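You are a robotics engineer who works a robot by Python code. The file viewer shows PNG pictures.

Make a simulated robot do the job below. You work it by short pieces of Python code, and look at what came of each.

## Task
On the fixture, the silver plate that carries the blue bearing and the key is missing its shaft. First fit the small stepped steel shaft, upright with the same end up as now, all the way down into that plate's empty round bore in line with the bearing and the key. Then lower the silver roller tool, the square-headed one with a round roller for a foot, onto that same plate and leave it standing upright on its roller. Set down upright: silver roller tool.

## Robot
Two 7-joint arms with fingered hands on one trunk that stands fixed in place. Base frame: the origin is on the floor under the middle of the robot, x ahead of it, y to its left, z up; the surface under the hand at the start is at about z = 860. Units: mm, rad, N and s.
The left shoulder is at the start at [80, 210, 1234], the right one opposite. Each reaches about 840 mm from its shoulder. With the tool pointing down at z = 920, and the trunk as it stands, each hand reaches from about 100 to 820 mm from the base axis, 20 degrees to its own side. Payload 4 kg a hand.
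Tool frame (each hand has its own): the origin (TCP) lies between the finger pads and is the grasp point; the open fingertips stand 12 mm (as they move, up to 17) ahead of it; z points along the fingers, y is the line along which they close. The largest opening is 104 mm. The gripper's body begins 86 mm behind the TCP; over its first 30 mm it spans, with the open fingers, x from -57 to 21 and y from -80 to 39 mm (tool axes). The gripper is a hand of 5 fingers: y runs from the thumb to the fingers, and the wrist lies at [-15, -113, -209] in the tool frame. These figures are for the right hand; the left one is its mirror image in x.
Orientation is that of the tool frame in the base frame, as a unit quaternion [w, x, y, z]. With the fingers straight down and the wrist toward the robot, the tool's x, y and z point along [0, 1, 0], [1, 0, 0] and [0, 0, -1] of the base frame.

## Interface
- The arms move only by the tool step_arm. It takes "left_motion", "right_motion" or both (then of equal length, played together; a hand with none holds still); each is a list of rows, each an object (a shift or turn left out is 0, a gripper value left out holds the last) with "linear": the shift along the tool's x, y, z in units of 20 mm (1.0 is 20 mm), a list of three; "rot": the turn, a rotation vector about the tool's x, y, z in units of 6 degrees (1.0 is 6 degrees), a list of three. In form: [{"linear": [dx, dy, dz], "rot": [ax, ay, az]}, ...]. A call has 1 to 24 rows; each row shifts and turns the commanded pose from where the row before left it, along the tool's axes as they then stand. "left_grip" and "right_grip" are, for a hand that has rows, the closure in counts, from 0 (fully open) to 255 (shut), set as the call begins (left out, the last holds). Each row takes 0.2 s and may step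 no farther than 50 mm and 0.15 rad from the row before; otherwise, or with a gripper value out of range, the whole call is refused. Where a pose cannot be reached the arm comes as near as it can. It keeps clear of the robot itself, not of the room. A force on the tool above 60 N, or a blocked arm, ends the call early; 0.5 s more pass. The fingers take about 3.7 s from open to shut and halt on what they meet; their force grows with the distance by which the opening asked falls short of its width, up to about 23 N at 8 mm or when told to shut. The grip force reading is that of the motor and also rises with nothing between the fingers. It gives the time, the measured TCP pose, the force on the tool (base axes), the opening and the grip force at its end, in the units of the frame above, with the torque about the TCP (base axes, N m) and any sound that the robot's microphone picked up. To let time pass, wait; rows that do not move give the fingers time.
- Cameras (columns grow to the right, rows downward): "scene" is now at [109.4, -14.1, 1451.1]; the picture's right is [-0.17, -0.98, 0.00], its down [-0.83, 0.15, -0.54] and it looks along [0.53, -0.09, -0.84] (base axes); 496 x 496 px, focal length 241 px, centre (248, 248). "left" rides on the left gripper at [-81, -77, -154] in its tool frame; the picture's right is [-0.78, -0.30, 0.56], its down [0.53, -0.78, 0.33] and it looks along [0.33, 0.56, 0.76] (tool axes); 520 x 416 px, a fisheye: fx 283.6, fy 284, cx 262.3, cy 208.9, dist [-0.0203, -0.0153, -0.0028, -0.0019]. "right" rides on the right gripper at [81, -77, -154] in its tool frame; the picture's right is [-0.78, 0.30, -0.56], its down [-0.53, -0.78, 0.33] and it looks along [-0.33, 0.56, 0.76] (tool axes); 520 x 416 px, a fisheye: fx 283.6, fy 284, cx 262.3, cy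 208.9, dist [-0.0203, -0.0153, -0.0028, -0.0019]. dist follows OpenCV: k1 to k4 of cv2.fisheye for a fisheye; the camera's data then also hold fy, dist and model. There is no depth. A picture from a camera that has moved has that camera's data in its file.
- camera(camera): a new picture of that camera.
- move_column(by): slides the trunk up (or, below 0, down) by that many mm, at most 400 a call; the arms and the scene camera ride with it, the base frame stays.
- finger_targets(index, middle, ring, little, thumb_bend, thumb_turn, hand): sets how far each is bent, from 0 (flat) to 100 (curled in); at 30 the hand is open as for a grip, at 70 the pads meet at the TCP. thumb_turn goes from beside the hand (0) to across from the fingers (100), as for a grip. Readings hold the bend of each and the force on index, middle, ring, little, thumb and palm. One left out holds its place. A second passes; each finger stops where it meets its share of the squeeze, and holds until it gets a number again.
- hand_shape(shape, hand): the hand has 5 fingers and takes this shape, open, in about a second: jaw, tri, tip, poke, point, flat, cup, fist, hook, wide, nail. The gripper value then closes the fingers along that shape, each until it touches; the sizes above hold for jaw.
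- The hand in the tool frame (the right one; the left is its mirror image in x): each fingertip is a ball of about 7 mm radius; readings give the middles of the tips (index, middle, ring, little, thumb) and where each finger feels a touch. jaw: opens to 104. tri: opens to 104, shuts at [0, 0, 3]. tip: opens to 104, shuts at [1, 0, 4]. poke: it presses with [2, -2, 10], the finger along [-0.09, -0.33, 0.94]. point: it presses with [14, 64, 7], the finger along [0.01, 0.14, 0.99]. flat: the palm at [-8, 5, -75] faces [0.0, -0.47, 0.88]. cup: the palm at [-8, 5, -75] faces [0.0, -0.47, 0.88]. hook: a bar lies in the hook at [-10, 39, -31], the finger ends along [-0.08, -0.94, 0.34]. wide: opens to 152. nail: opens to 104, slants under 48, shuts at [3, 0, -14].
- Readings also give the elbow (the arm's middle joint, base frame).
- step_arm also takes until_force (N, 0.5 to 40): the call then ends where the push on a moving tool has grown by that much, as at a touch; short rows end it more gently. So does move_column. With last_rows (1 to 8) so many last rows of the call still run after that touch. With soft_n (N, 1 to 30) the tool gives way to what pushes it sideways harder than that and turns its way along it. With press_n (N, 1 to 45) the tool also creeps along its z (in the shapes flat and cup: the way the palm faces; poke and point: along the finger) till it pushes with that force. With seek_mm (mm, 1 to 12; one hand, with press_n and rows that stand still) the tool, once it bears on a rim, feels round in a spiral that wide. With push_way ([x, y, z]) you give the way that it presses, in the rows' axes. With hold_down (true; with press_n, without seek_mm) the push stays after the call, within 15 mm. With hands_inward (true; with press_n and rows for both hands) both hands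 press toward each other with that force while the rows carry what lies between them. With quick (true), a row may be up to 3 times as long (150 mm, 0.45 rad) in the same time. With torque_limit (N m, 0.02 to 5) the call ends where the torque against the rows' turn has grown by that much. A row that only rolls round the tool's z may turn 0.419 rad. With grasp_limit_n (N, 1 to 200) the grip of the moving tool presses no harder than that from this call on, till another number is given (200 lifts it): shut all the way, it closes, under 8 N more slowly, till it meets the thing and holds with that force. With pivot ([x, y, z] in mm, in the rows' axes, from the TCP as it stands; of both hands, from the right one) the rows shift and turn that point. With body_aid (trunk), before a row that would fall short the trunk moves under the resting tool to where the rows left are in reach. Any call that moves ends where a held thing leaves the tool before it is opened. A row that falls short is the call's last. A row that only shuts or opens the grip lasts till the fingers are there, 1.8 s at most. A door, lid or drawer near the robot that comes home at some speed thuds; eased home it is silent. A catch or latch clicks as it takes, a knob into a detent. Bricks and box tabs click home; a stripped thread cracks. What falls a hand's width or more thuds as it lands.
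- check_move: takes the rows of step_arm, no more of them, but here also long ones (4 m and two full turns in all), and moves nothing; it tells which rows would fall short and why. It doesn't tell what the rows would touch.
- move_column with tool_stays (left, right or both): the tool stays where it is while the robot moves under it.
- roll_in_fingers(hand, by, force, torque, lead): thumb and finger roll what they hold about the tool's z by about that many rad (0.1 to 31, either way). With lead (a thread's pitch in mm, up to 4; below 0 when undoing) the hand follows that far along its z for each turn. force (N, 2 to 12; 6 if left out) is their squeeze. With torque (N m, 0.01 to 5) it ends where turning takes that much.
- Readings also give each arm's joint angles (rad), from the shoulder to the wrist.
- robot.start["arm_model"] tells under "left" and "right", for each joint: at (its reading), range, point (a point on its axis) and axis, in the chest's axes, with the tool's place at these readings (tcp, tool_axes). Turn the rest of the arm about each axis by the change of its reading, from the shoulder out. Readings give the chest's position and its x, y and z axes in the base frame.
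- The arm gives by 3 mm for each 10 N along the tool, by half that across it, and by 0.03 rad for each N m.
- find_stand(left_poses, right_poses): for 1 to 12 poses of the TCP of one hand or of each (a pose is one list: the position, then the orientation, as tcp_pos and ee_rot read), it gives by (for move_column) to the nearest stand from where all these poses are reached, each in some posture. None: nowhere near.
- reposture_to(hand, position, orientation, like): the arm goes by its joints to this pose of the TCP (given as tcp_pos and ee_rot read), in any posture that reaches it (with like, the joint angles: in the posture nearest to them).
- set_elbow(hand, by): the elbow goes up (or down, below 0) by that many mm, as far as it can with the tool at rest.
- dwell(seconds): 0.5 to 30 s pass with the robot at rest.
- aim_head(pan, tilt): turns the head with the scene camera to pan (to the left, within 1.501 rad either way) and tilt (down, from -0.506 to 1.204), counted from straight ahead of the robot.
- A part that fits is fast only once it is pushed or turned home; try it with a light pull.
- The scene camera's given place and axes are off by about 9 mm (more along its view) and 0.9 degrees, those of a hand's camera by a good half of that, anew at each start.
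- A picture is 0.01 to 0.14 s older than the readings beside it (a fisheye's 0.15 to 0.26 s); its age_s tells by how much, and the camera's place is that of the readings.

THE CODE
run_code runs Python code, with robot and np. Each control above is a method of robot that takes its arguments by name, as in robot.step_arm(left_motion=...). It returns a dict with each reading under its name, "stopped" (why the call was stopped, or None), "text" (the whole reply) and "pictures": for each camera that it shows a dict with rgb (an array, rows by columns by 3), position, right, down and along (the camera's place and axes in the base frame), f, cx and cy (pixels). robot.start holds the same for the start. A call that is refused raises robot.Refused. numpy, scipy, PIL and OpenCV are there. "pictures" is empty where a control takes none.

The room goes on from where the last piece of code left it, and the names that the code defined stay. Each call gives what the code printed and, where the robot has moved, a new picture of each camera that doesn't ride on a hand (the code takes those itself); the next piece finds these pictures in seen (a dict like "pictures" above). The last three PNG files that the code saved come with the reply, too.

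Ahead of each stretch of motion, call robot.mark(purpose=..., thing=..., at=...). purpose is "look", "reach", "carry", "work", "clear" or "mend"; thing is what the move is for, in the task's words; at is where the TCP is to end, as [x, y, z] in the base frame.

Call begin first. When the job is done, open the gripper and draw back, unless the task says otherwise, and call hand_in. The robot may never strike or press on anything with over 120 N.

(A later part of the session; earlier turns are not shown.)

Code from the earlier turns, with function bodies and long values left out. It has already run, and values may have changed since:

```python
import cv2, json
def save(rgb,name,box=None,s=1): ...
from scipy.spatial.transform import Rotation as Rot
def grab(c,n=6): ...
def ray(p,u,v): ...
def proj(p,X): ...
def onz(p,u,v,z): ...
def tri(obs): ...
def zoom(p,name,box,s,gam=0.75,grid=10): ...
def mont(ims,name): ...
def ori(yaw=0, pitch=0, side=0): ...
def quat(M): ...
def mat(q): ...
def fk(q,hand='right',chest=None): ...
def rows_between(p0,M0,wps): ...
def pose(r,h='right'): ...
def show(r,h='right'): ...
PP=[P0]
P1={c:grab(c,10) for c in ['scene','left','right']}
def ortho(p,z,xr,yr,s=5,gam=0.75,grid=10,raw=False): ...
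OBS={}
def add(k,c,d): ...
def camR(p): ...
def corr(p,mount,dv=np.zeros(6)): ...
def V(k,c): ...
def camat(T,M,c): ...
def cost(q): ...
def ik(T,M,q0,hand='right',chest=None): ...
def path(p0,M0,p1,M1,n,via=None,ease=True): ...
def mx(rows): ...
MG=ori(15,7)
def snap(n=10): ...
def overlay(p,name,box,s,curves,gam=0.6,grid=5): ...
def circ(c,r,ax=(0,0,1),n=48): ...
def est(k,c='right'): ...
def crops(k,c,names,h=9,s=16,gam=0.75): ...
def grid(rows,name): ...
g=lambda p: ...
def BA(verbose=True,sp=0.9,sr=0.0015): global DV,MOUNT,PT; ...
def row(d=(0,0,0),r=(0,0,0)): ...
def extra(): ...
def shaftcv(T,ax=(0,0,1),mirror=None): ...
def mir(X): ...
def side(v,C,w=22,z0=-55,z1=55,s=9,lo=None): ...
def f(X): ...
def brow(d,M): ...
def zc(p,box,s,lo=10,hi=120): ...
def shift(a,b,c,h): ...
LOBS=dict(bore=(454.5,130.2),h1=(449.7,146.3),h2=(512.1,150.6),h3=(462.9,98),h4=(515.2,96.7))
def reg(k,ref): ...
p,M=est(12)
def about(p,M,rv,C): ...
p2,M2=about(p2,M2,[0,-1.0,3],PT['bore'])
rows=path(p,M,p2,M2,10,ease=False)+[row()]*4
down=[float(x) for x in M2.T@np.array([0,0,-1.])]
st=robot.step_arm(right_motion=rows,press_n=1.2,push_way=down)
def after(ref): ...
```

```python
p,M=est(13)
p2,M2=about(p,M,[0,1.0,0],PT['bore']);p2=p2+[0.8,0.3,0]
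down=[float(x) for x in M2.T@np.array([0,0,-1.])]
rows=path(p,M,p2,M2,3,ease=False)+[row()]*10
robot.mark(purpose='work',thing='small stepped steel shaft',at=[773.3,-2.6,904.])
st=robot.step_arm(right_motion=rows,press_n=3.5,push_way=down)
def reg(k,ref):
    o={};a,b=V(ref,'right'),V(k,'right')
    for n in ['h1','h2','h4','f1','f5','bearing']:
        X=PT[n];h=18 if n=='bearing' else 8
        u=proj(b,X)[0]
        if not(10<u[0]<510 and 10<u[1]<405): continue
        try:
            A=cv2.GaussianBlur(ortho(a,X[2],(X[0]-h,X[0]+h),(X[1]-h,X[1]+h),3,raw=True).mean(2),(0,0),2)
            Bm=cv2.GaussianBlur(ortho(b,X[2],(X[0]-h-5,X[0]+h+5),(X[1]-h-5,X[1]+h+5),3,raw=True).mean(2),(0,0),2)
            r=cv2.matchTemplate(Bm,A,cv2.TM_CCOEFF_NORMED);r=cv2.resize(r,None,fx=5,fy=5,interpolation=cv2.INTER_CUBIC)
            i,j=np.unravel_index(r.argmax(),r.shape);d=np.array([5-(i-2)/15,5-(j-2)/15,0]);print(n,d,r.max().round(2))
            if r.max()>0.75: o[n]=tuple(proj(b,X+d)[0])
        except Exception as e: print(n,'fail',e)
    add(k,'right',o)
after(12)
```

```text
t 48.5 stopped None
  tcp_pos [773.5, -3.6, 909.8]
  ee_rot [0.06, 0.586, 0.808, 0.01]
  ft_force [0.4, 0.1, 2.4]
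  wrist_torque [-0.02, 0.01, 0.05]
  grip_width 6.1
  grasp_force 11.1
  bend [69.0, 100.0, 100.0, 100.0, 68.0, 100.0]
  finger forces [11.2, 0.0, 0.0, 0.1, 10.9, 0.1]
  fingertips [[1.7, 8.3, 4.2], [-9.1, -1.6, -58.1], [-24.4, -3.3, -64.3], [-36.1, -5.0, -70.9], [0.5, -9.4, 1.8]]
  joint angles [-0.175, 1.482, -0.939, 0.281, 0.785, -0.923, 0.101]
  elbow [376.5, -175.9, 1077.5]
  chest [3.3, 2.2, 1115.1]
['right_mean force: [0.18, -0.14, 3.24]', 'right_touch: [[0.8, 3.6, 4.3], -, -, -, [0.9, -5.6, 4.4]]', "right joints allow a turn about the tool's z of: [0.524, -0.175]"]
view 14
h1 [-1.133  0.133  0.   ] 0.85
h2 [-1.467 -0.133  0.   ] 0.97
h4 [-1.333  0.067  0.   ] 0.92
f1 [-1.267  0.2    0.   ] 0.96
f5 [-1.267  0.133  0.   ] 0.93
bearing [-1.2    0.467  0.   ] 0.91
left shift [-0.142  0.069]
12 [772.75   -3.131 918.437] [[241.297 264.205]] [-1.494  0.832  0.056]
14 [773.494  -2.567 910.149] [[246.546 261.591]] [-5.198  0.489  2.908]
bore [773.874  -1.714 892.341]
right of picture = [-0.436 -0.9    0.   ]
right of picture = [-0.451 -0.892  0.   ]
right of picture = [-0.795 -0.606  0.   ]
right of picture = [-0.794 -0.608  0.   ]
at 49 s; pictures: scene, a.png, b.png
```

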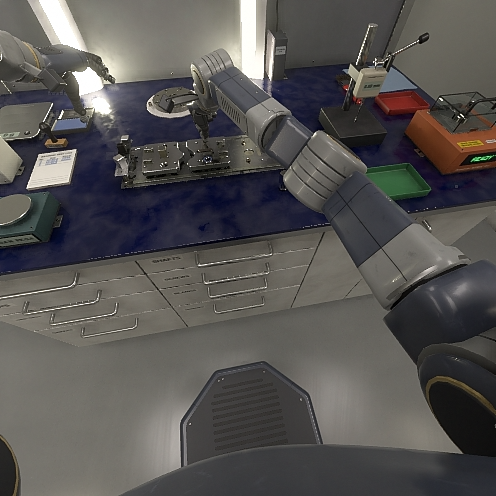

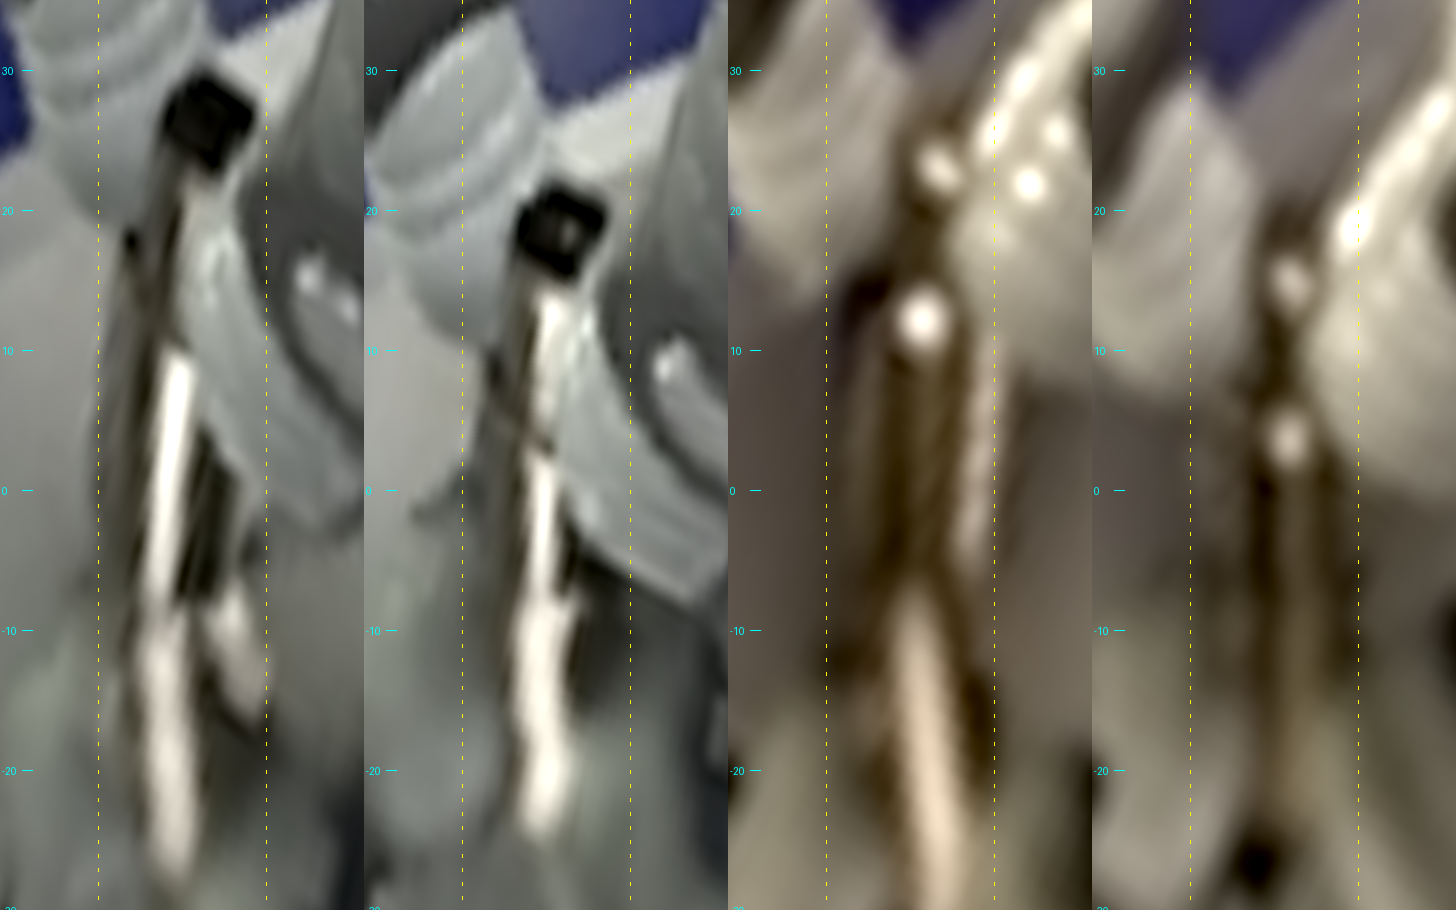

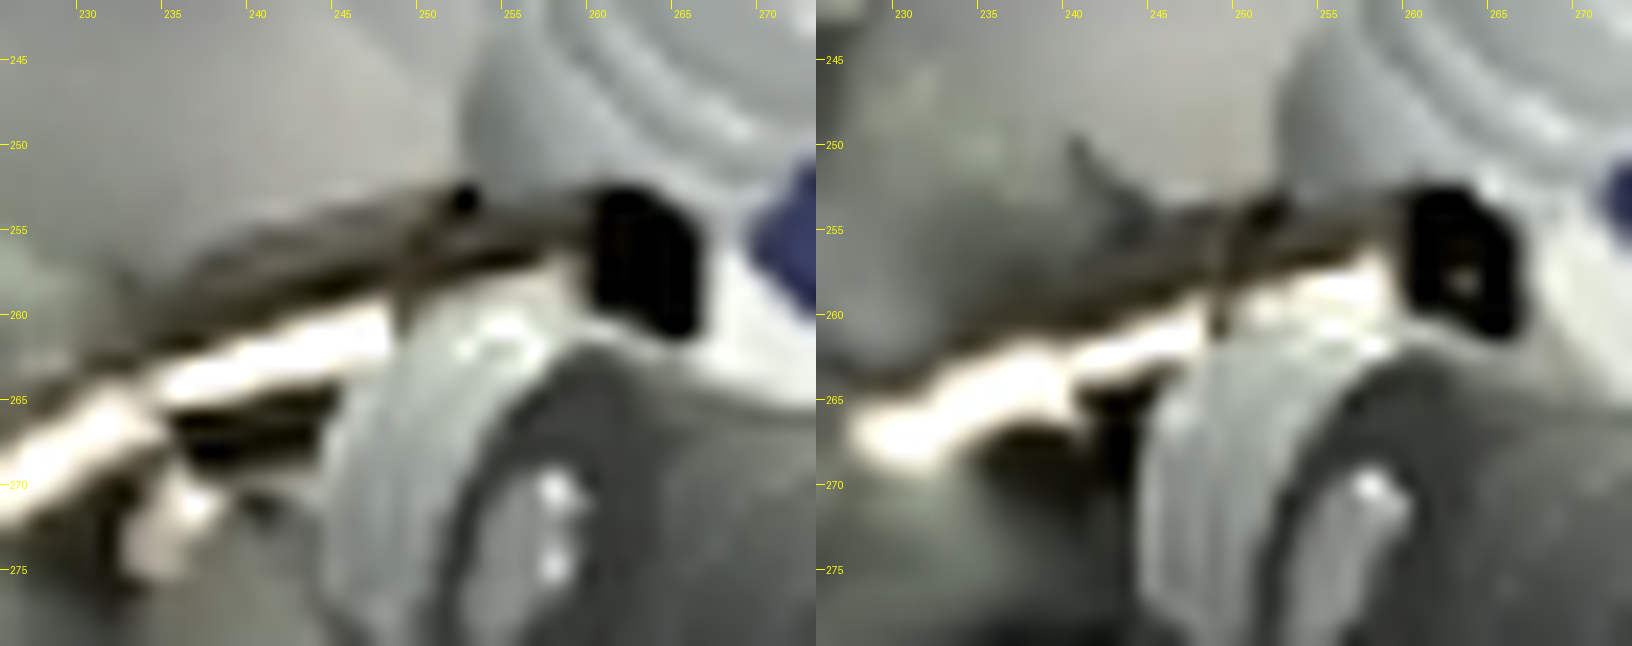

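```python
p,M=est(14)
robot.mark(purpose='work',thing='small stepped steel shaft',at=[773.7,-2.1,909.5])
st=robot.step_arm(right_motion=[brow([0.1,0.25,0],M)]*2+[row()]*6,press_n=10,push_way=down)
after(14)
v=V(7,'right');Bc=PT['bore']
mont([zoom(v,None,(219,260,243,284),26,grid=5),overlay(v,None,(219,260,243,284),26,[(circ(Bc,6.1),'yellow'),(circ(Bc-[0,0,8.3],6.1),'red'),(circ(Bc-[0,0,12],6.1),'cyan')],gam=0.75)],'c.png')
```

```text
t 50.3 stopped None
  tcp_pos [774.0, -2.1, 909.7]
  ee_rot [0.062, 0.585, 0.809, 0.011]
  ft_force [-0.2, -1.0, 9.7]
  wrist_torque [-0.04, 0.0, -0.03]
  grip_width 6.3
  grasp_force 10.5
  bend [69.0, 100.0, 100.0, 100.0, 67.0, 100.0]
  finger forces [12.7, 0.1, 0.0, 0.0, 14.3, 0.0]
  fingertips [[1.7, 8.3, 4.2], [-9.1, -1.6, -58.1], [-24.4, -3.3, -64.3], [-36.1, -5.0, -70.9], [0.5, -9.4, 1.8]]
  joint angles [-0.18, 1.482, -0.935, 0.271, 0.784, -0.913, 0.096]
  elbow [378.5, -174.8, 1078.0]
  chest [3.2, 0.9, 1115.0]
['right_mean force: [-0.44, -1.12, 9.34]', 'right_touch: [[0.8, 4.2, 3.6], -, -, -, [0.1, -5.2, 4.8]]', "right joints allow a turn about the tool's z of: [0.524, -0.175]"]
view 15
h1 [-1.667  0.2    0.   ] 0.94
h2 [-0.867  0.8    0.   ] 0.99
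h4 [-1.067  0.867  0.   ] 0.96
f1 [-1.467  1.333  0.   ] 0.96
f5 [-1.133  1.2    0.   ] 0.89
bearing [-0.733  0.6    0.   ] 0.99
left shift [-0.544  0.255]
14 [773.472  -2.552 910.112] [[246.536 261.595]] [-5.2    0.489  2.905]
15 [773.654  -1.934 909.76 ] [[247.181 262.403]] [-5.129  0.105  2.911]
bore [773.867  -1.716 892.275]
right of picture = [-0.451 -0.892  0.   ]
right of picture = [-0.451 -0.892  0.   ]
right of picture = [-0.794 -0.608  0.   ]
right of picture = [-0.793 -0.61   0.   ]
at 50 s; pictures: scene, a.png, b.png, c.png
```

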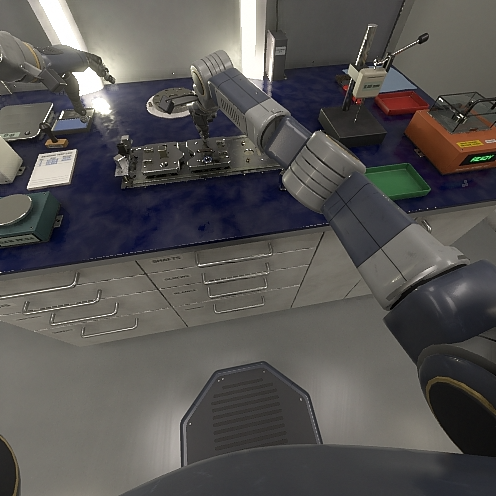

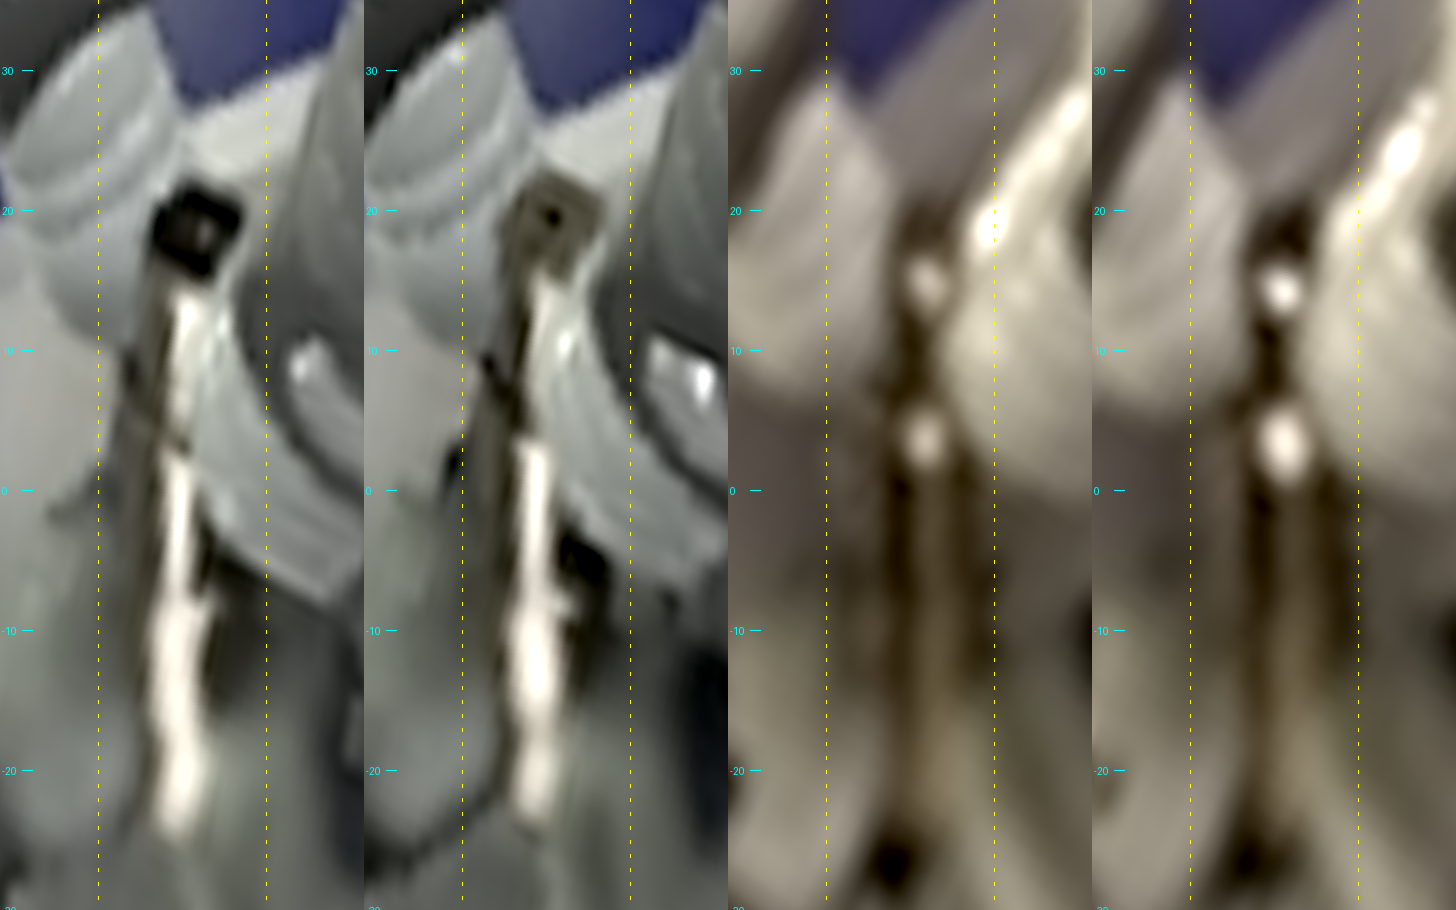

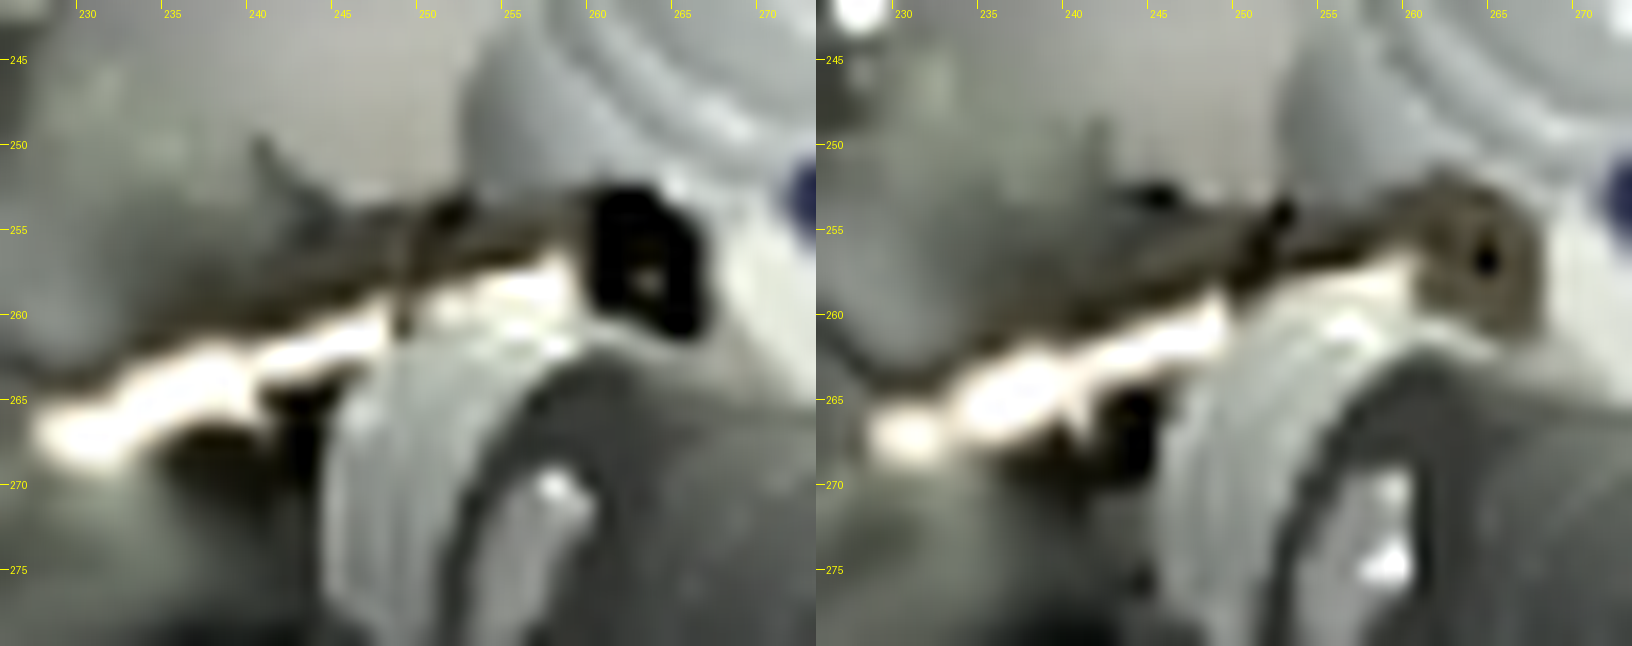

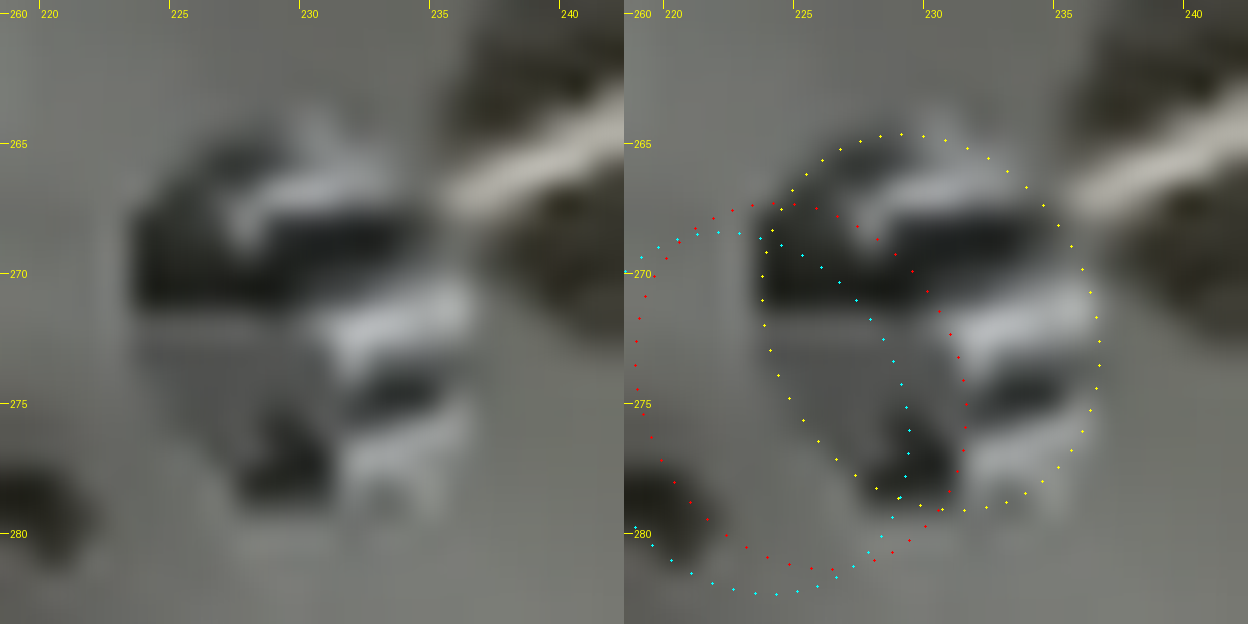

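```python
zp=PT['bore'][2]
ortho(V(7,'right'),zp,(660,800),(-75,65),7).save('a.png')
TT=PT['tooltop'];print(TT)
def toolcv(T,yaw,w=20,hh=28,H=48,R=11,rh=8):
    Q=Rot.from_euler('z',yaw,degrees=True).as_matrix();t=np.linspace(-1,1,12)[:,None]
    sq=np.concatenate([np.hstack([t,t*0+s,t*0]) for s in (-1,1)]+[np.hstack([t*0+s,t,t*0]) for s in (-1,1)])*w/2@Q.T
    return [(T+sq,'red'),(T+sq-[0,0,hh],'orange'),(circ(T-[0,0,H-rh],R),'lime'),(circ(T-[0,0,H],R),'cyan')]
for q in [(148.8,144.3),(166.6,145.9),(167.6,163.6),(149.3,162.3)]: print(onz(V(1,'right'),*q,TT[2]))
cv=toolcv(TT,32)
mont([overlay(V(1,'scene'),None,(270,160,300,205),14,cv),overlay(V(1,'left'),None,(460,80,490,125),14,cv),overlay(V(1,'right'),None,(133,142,173,187),14,cv)],'b.png')
mont([zc(P1['right'],(130,138,176,190),16,0,70),zc(P1['left'],(458,78,492,130),16,0,80),overlay(V(7,'scene'),None,(270,155,300,205),14,cv)],'c.png')
```

```text
[ 576.695 -188.939  908.068]
[ 579.503 -174.67   908.068]
[ 590.446 -190.912  908.068]
[ 573.124 -202.692  908.068]
[ 562.29  -186.498  908.068]
at 50 s; pictures: a.png, b.png, c.png
```

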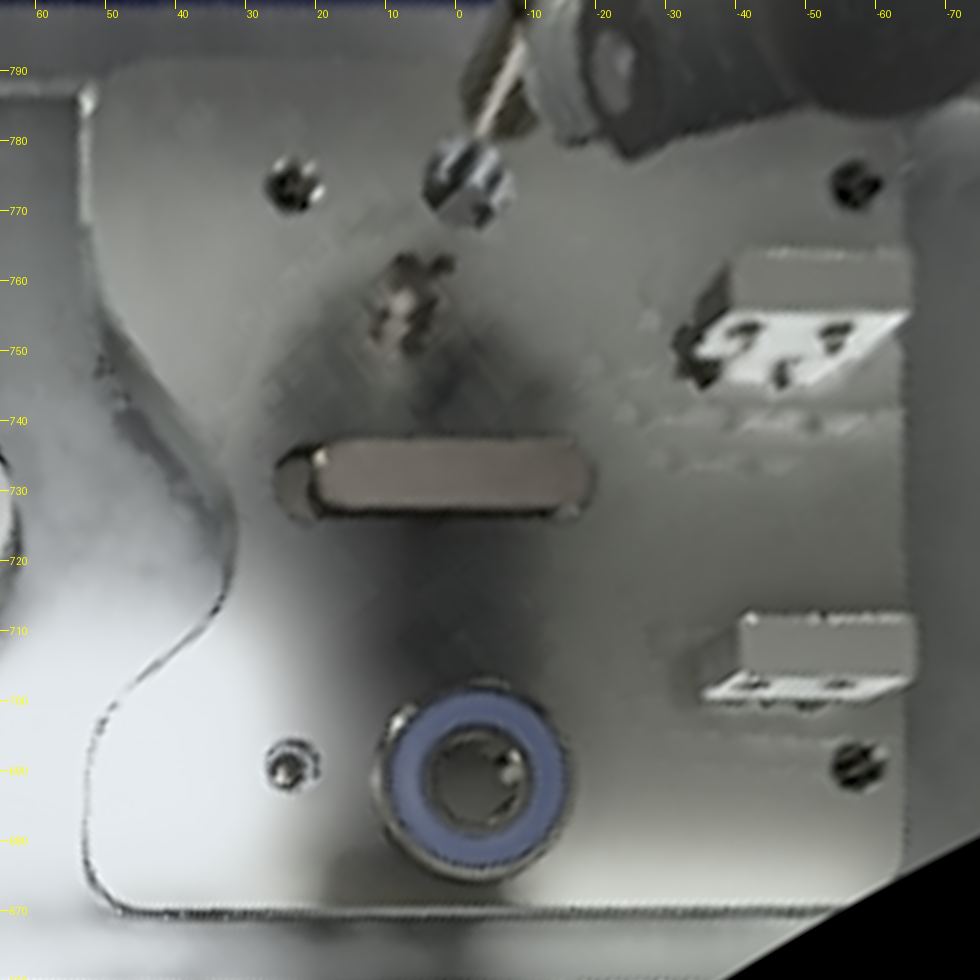

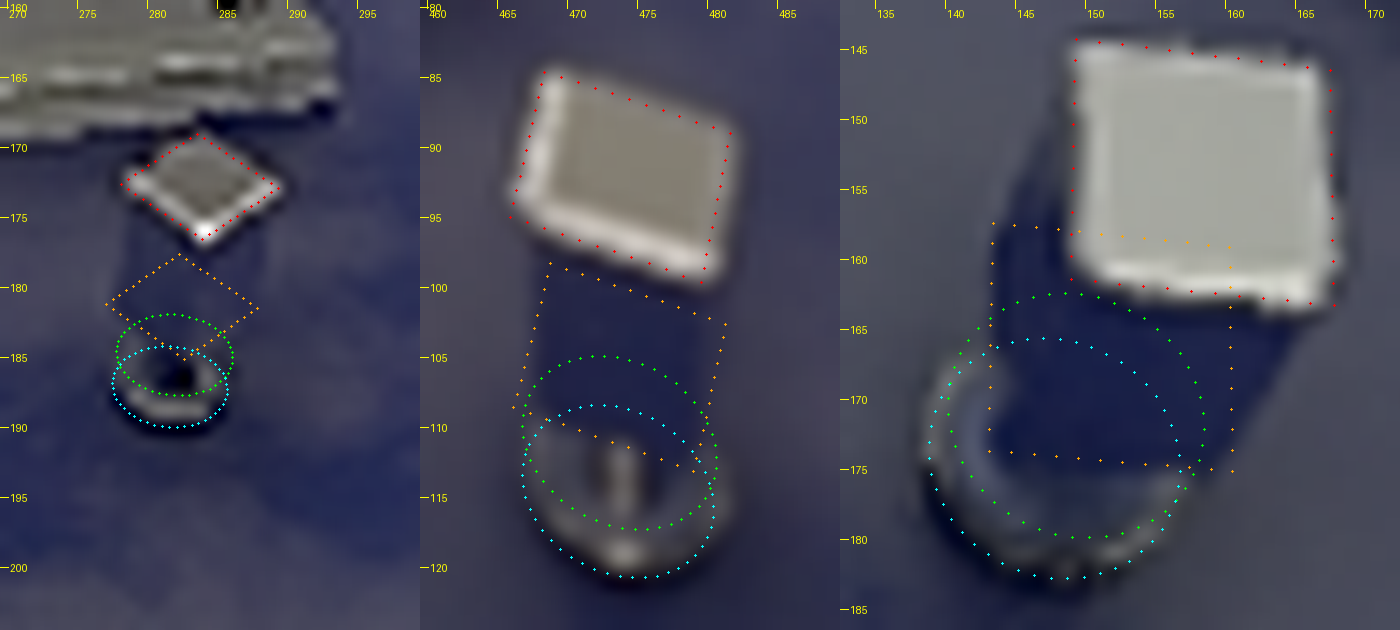

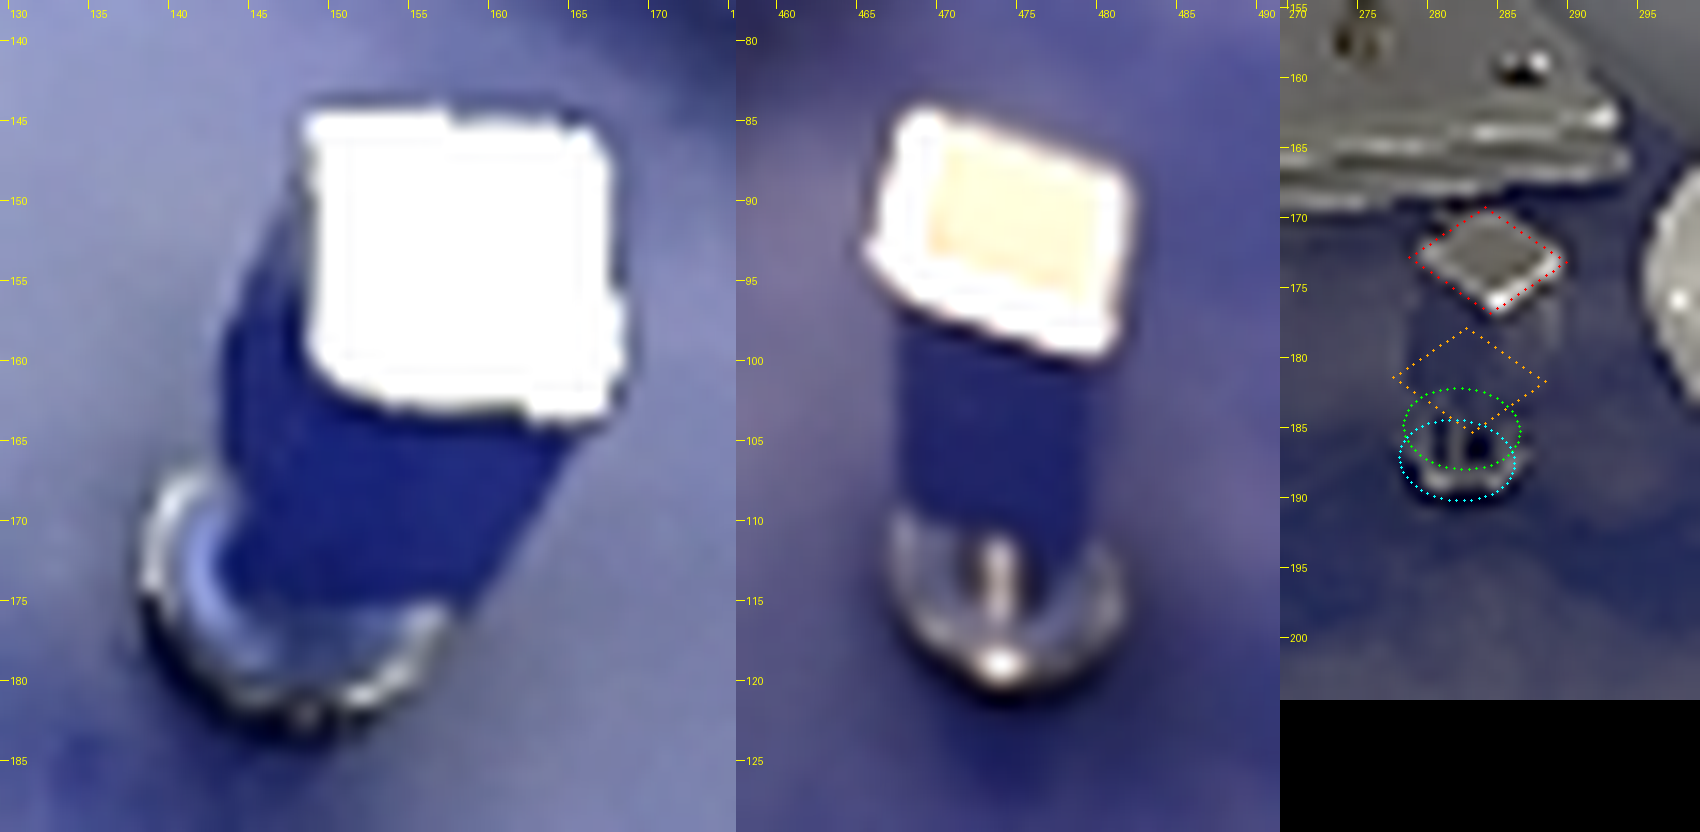

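```python
p,M=est(15)
MT=ori(34,3)
a=p+[0,0,4];b=p+[0,0,26]
hov=np.array([TT[0]-0.3,TT[1],945.])
r1=[brow([0,0,1.5],M),brow([0,0,1.5],M),brow([0,0,0.7],M),brow([0,0,0.3],M)]+[brow([0,0,z],M) for z in (3,5,7,7)]
r2=path(b-[0,0,4],M,hov,MT,14,via=[b+[-10,-5,45],hov+[25,25,40]])
print(mx(r2),robot.check_move(right_motion=r1+r2)['text'])
robot.mark(purpose='clear',thing='small stepped steel shaft',at=[float(x) for x in b-[0,0,4]])
st=robot.step_arm(right_motion=r1,right_grip=200)
after(15)
save(PP[-1]['right']['rgb'],'b.png',(130,180,330,400),4.5)
```

```text
(np.float64(33.192356938517506), np.float64(1.495806732136773)) every row is in reach
right fingertips at the last pose, as now bent (base frame): [[583.0, -184.0, 942.0], [578.0, -199.0, 1003.0], [585.0, -214.0, 1010.0], [591.0, -224.0, 1016.0], [569.0, -195.0, 943.0]]
t 52.4 stopped None
  tcp_pos [774.2, -1.1, 930.2]
  ee_rot [0.058, 0.585, 0.809, 0.01]
  ft_force [-0.8, -0.3, 0.9]
  wrist_torque [0.02, 0.01, -0.02]
  grip_width 21.5
  grasp_force 0.0
  bend [61.0, 93.0, 95.0, 96.0, 63.0, 100.0]
  finger forces [0.0, 0.0, 0.0, 0.0, 0.1, 0.0]
  fingertips [[-0.2, 19.2, 4.4], [-7.6, -3.5, -47.3], [-24.7, -7.2, -54.6], [-35.8, -9.2, -62.2], [0.4, -19.1, 3.0]]
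  joint angles [-0.185, 1.52, -0.922, 0.264, 0.784, -0.953, 0.087]
  elbow [375.0, -170.9, 1086.1]
  chest [4.2, 1.9, 1114.9]
["right joints allow a turn about the tool's z of: [0.524, -0.175]"]
view 16
h1 [-1.933  1.867  0.   ] 0.93
h2 [-1.667  1.8    0.   ] 0.97
h4 [-1.2    2.133  0.   ] 0.85
f1 [-1.333  2.2    0.   ] 0.92
f5 [-1.867  2.2    0.   ] 0.87
bearing [-0.933  1.8    0.   ] 0.98
left shift [-0.006  0.086]
15 [773.609  -1.803 909.755] [[247.162 262.406]] [-5.133  0.106  2.911]
16 [774.065  -2.145 929.473] [[231.359 267.497]] [-5.236  0.639  2.945]
bore [773.821  -1.603 892.24 ]
right of picture = [-0.451 -0.893  0.   ]
right of picture = [-0.456 -0.89   0.   ]
right of picture = [-0.793 -0.61   0.   ]
right of picture = [-0.796 -0.606  0.   ]
at 52 s; pictures: scene, a.png, b.png
```

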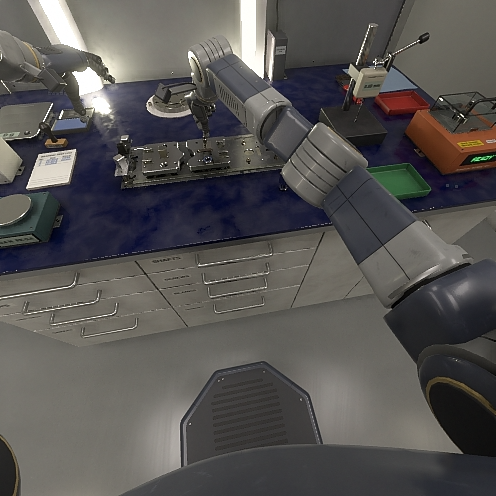

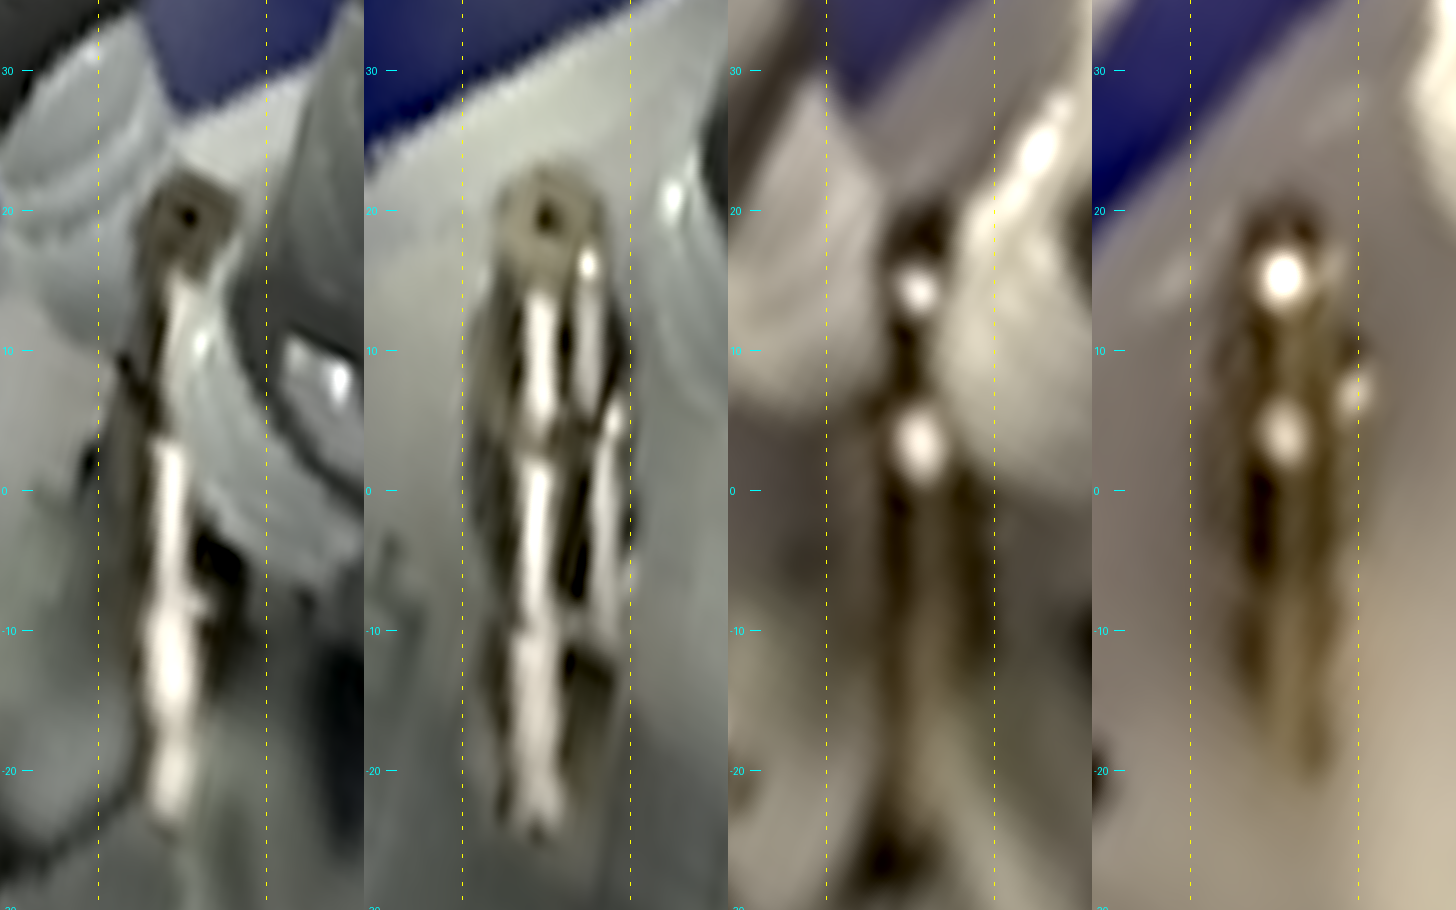

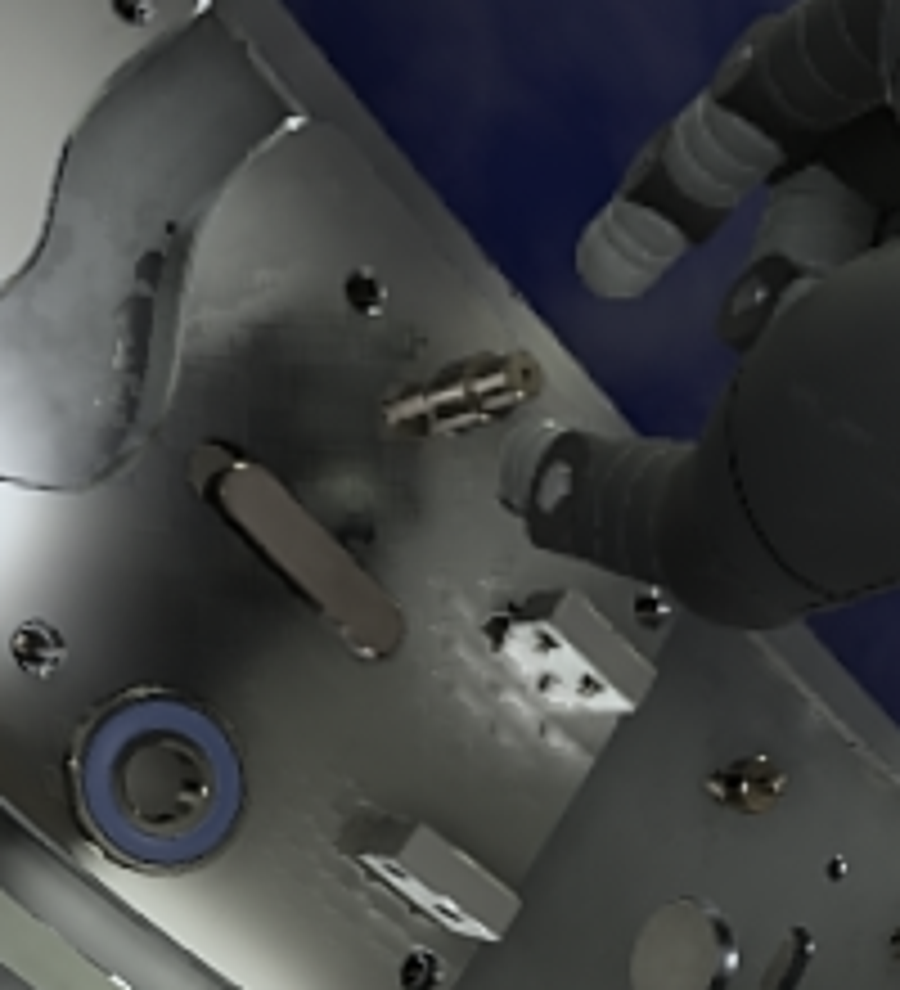

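```python
p,M=est(16)
TT=PT['tooltop'];hov=np.array([TT[0]-0.3,TT[1],938.])
robot.mark(purpose='reach',thing='silver roller tool',at=[float(TT[0]),float(TT[1]),902.])
st=robot.step_arm(right_motion=path(p,M,hov,MT,14,via=[p+[-10,-5,45],hov+[25,25,45]]),right_grip=160)
show(st);extra();P=snap(15)
v=V(17,'right');cv=toolcv(TT,34,hh=29,H=49,R=12,rh=5)
mont([overlay(v,None,(195,205,295,320),8,cv),zoom(v,None,(195,205,295,320),8,gam=0.6,grid=5)],'a.png')
grid([[ortho(V(k,c),z,(690,785),(-75,-5),5) for k,c in [(16,'right'),(7,'left'),(1,'right'),(1,'left')]] for z in (zp,zp+12)],'b.png')
```

```text
t 56.2 stopped None
  tcp_pos [577.2, -187.6, 937.6]
  ee_rot [0.014, 0.468, 0.883, 0.02]
  ft_force [0.1, -0.8, 0.4]
  wrist_torque [0.02, 0.04, 0.01]
  grip_width 39.1
  grasp_force 0.1
  bend [55.0, 93.0, 95.0, 96.0, 55.0, 100.0]
  finger forces [0.0, 0.0, 0.0, 0.0, 0.1, 0.0]
  fingertips [[0.2, 26.2, 2.6], [-7.6, -3.5, -47.3], [-24.7, -7.2, -54.6], [-35.8, -9.2, -62.2], [-0.7, -28.0, 2.8]]
  joint angles [0.703, 1.087, -0.855, 1.536, 1.031, -1.478, -0.124]
  elbow [267.0, -389.3, 964.2]
  chest [3.7, -0.1, 1116.0]
["right joints allow a turn about the tool's z of: [2.967, -1.745]"]
view 17
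at 56 s; pictures: scene, a.png, b.png
```

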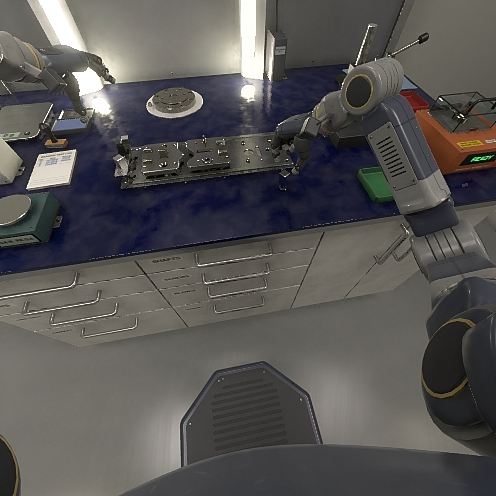

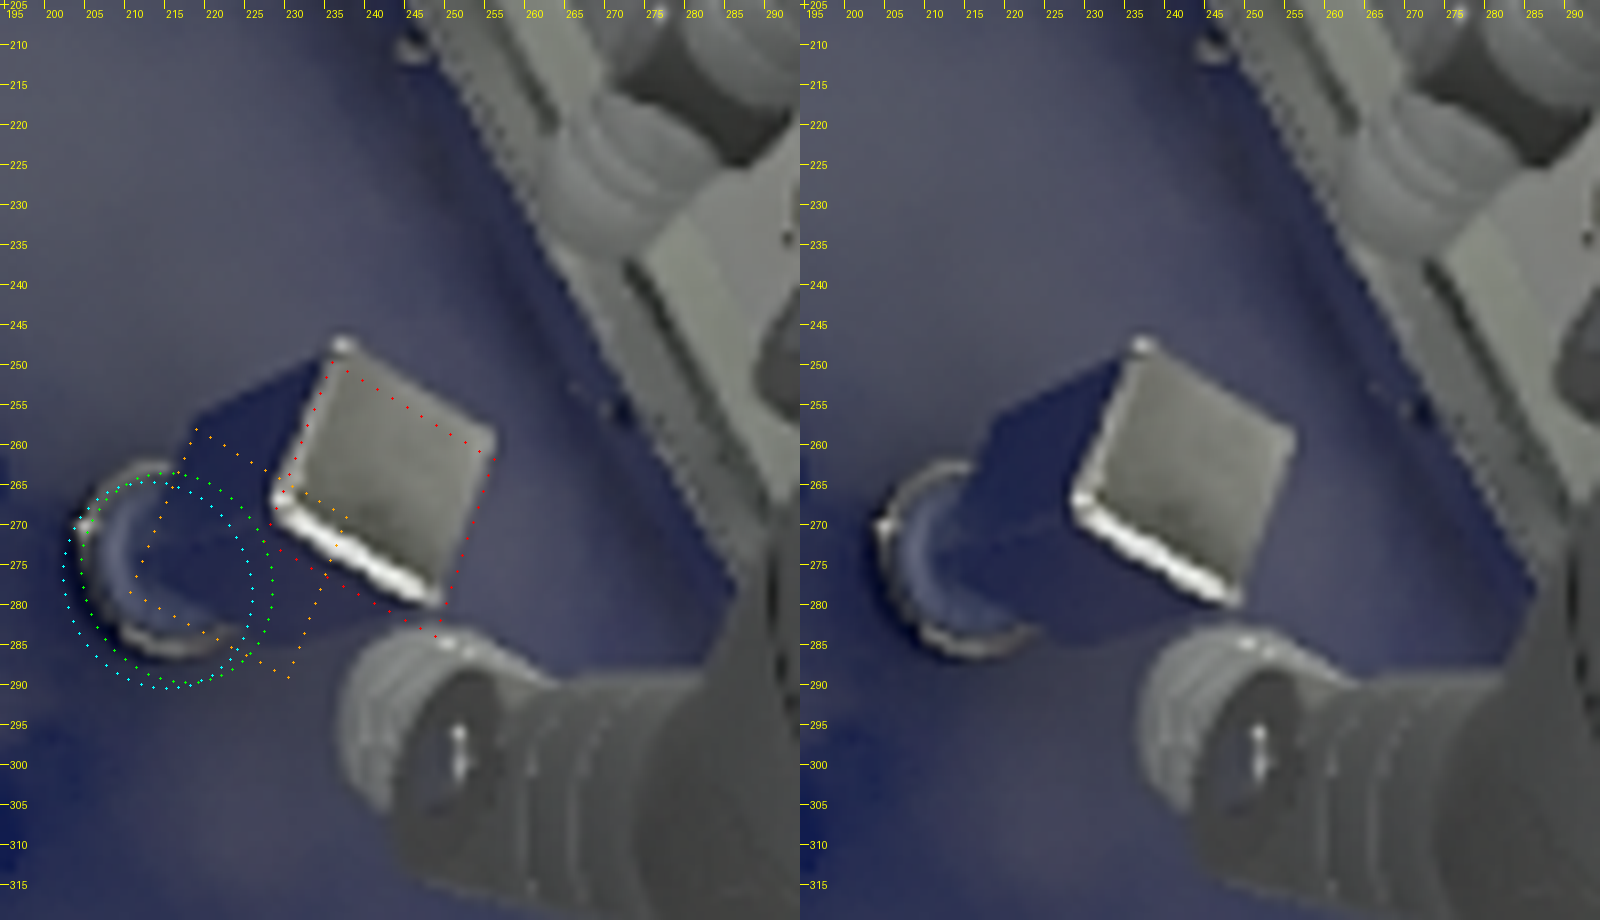

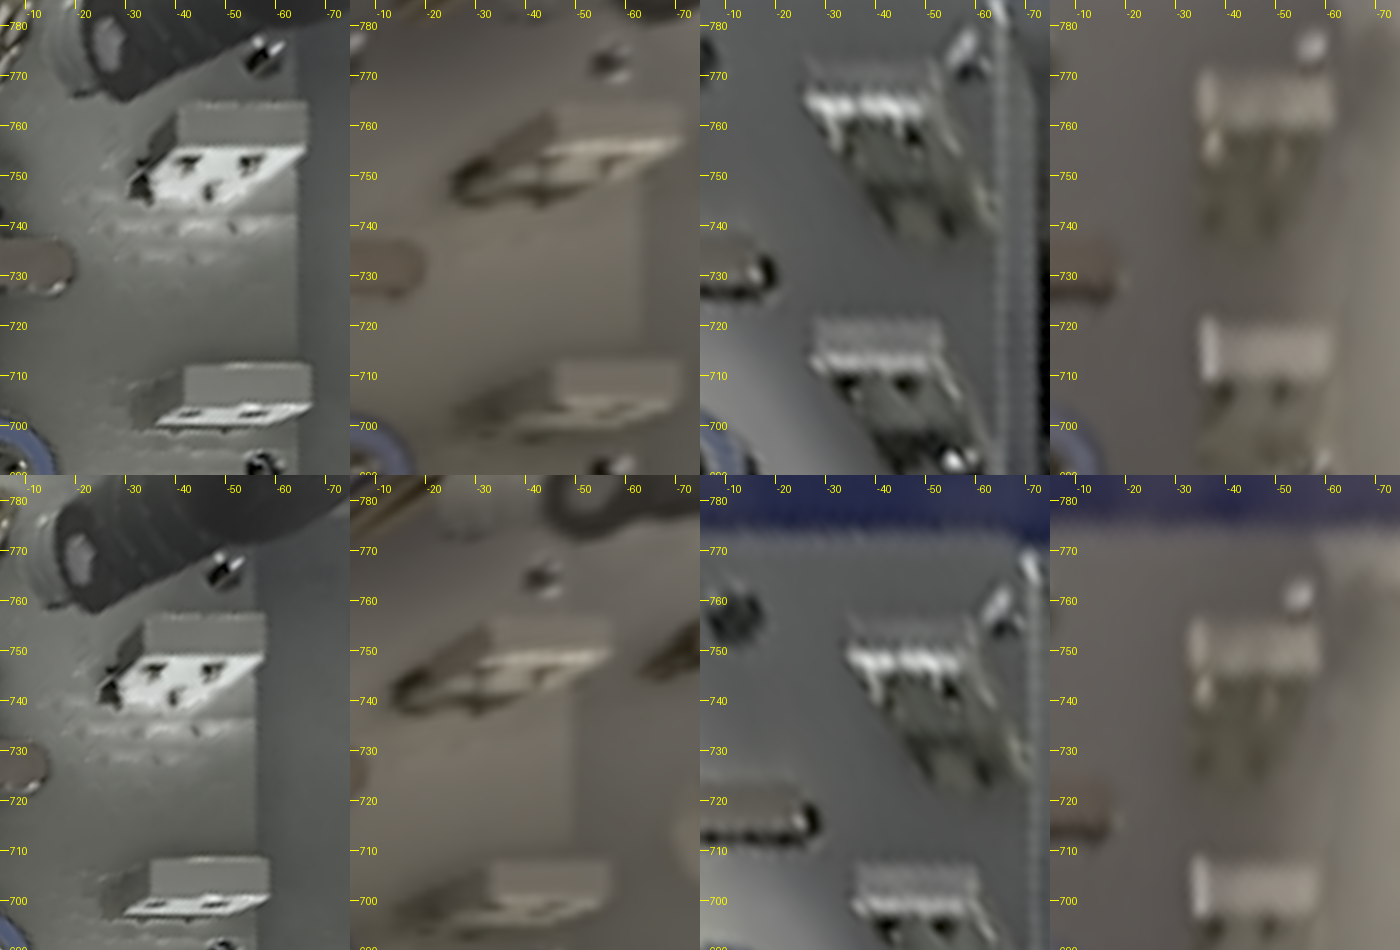

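```python
add(17,'right',dict(tooltop=(242.4,263.9)))
def regR(k,ref,names=['h1','h2','h4','f1','f3','f5','bearing']):
    o={};a,b=V(ref,'right'),V(k,'right')
    for n in names:
        X=PT[n];h=18 if n=='bearing' else 8
        u=proj(b,X)[0]
        if not(10<u[0]<510 and 10<u[1]<405): continue
        A=cv2.GaussianBlur(ortho(a,X[2],(X[0]-h,X[0]+h),(X[1]-h,X[1]+h),3,raw=True).mean(2),(0,0),2)
        Bm=cv2.GaussianBlur(ortho(b,X[2],(X[0]-h-5,X[0]+h+5),(X[1]-h-5,X[1]+h+5),3,raw=True).mean(2),(0,0),2)
        r=cv2.matchTemplate(Bm,A,cv2.TM_CCOEFF_NORMED);r=cv2.resize(r,None,fx=5,fy=5,interpolation=cv2.INTER_CUBIC)
        i,j=np.unravel_index(r.argmax(),r.shape);d=np.array([5-(i-2)/15,5-(j-2)/15,0]);print(n,d,r.max().round(2))
        if r.max()>0.75 and np.abs(d).max()<4.5: o[n]=tuple(proj(b,X+d)[0])
    add(k,'right',o)
BA(False)
p,M=est(17);TT=PT['tooltop'];print(p,TT,M.T@(TT-p))
PIN2=np.array([0.4,-0.5,3.8])
tgt=TT-[0,0,10]-MT@PIN2;print(tgt)
robot.mark(purpose='reach',thing='silver roller tool',at=[float(x) for x in tgt])
st=robot.step_arm(right_motion=path(p,MT,tgt,MT,6,via=[tgt+[0,0,20]]))
show(st);extra();P=snap(15)
v=V(18,'right');cv=toolcv(TT,34,hh=29,H=49,R=12,rh=5)
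mont([overlay(v,None,(205,205,305,320),8,cv),zoom(v,None,(205,205,305,320),8,gam=0.6,grid=5)],'a.png')
```

```text
[ 575.076 -188.941  937.176] [ 576.337 -188.221  909.135] [ 0.032  0.068 28.078]
[ 576.81  -188.384  902.956]
t 57.8 stopped None
  tcp_pos [576.8, -189.2, 905.0]
  ee_rot [0.014, 0.468, 0.883, 0.02]
  ft_force [-0.2, 0.2, -0.1]
  wrist_torque [0.0, 0.02, -0.02]
  grip_width 39.1
  grasp_force 0.0
  bend [55.0, 93.0, 95.0, 96.0, 55.0, 100.0]
  finger forces [0.1, 0.1, 0.0, 0.0, 0.0, 0.0]
  fingertips [[0.2, 26.2, 2.6], [-7.6, -3.5, -47.3], [-24.7, -7.2, -54.6], [-35.8, -9.2, -62.2], [-0.7, -28.0, 2.8]]
  joint angles [0.721, 1.007, -0.888, 1.538, 0.984, -1.424, -0.162]
  elbow [256.2, -382.1, 944.3]
  chest [3.7, -0.1, 1116.0]
["right joints allow a turn about the tool's z of: [3.142, -1.745]"]
view 18
at 58 s; pictures: scene, a.png
```

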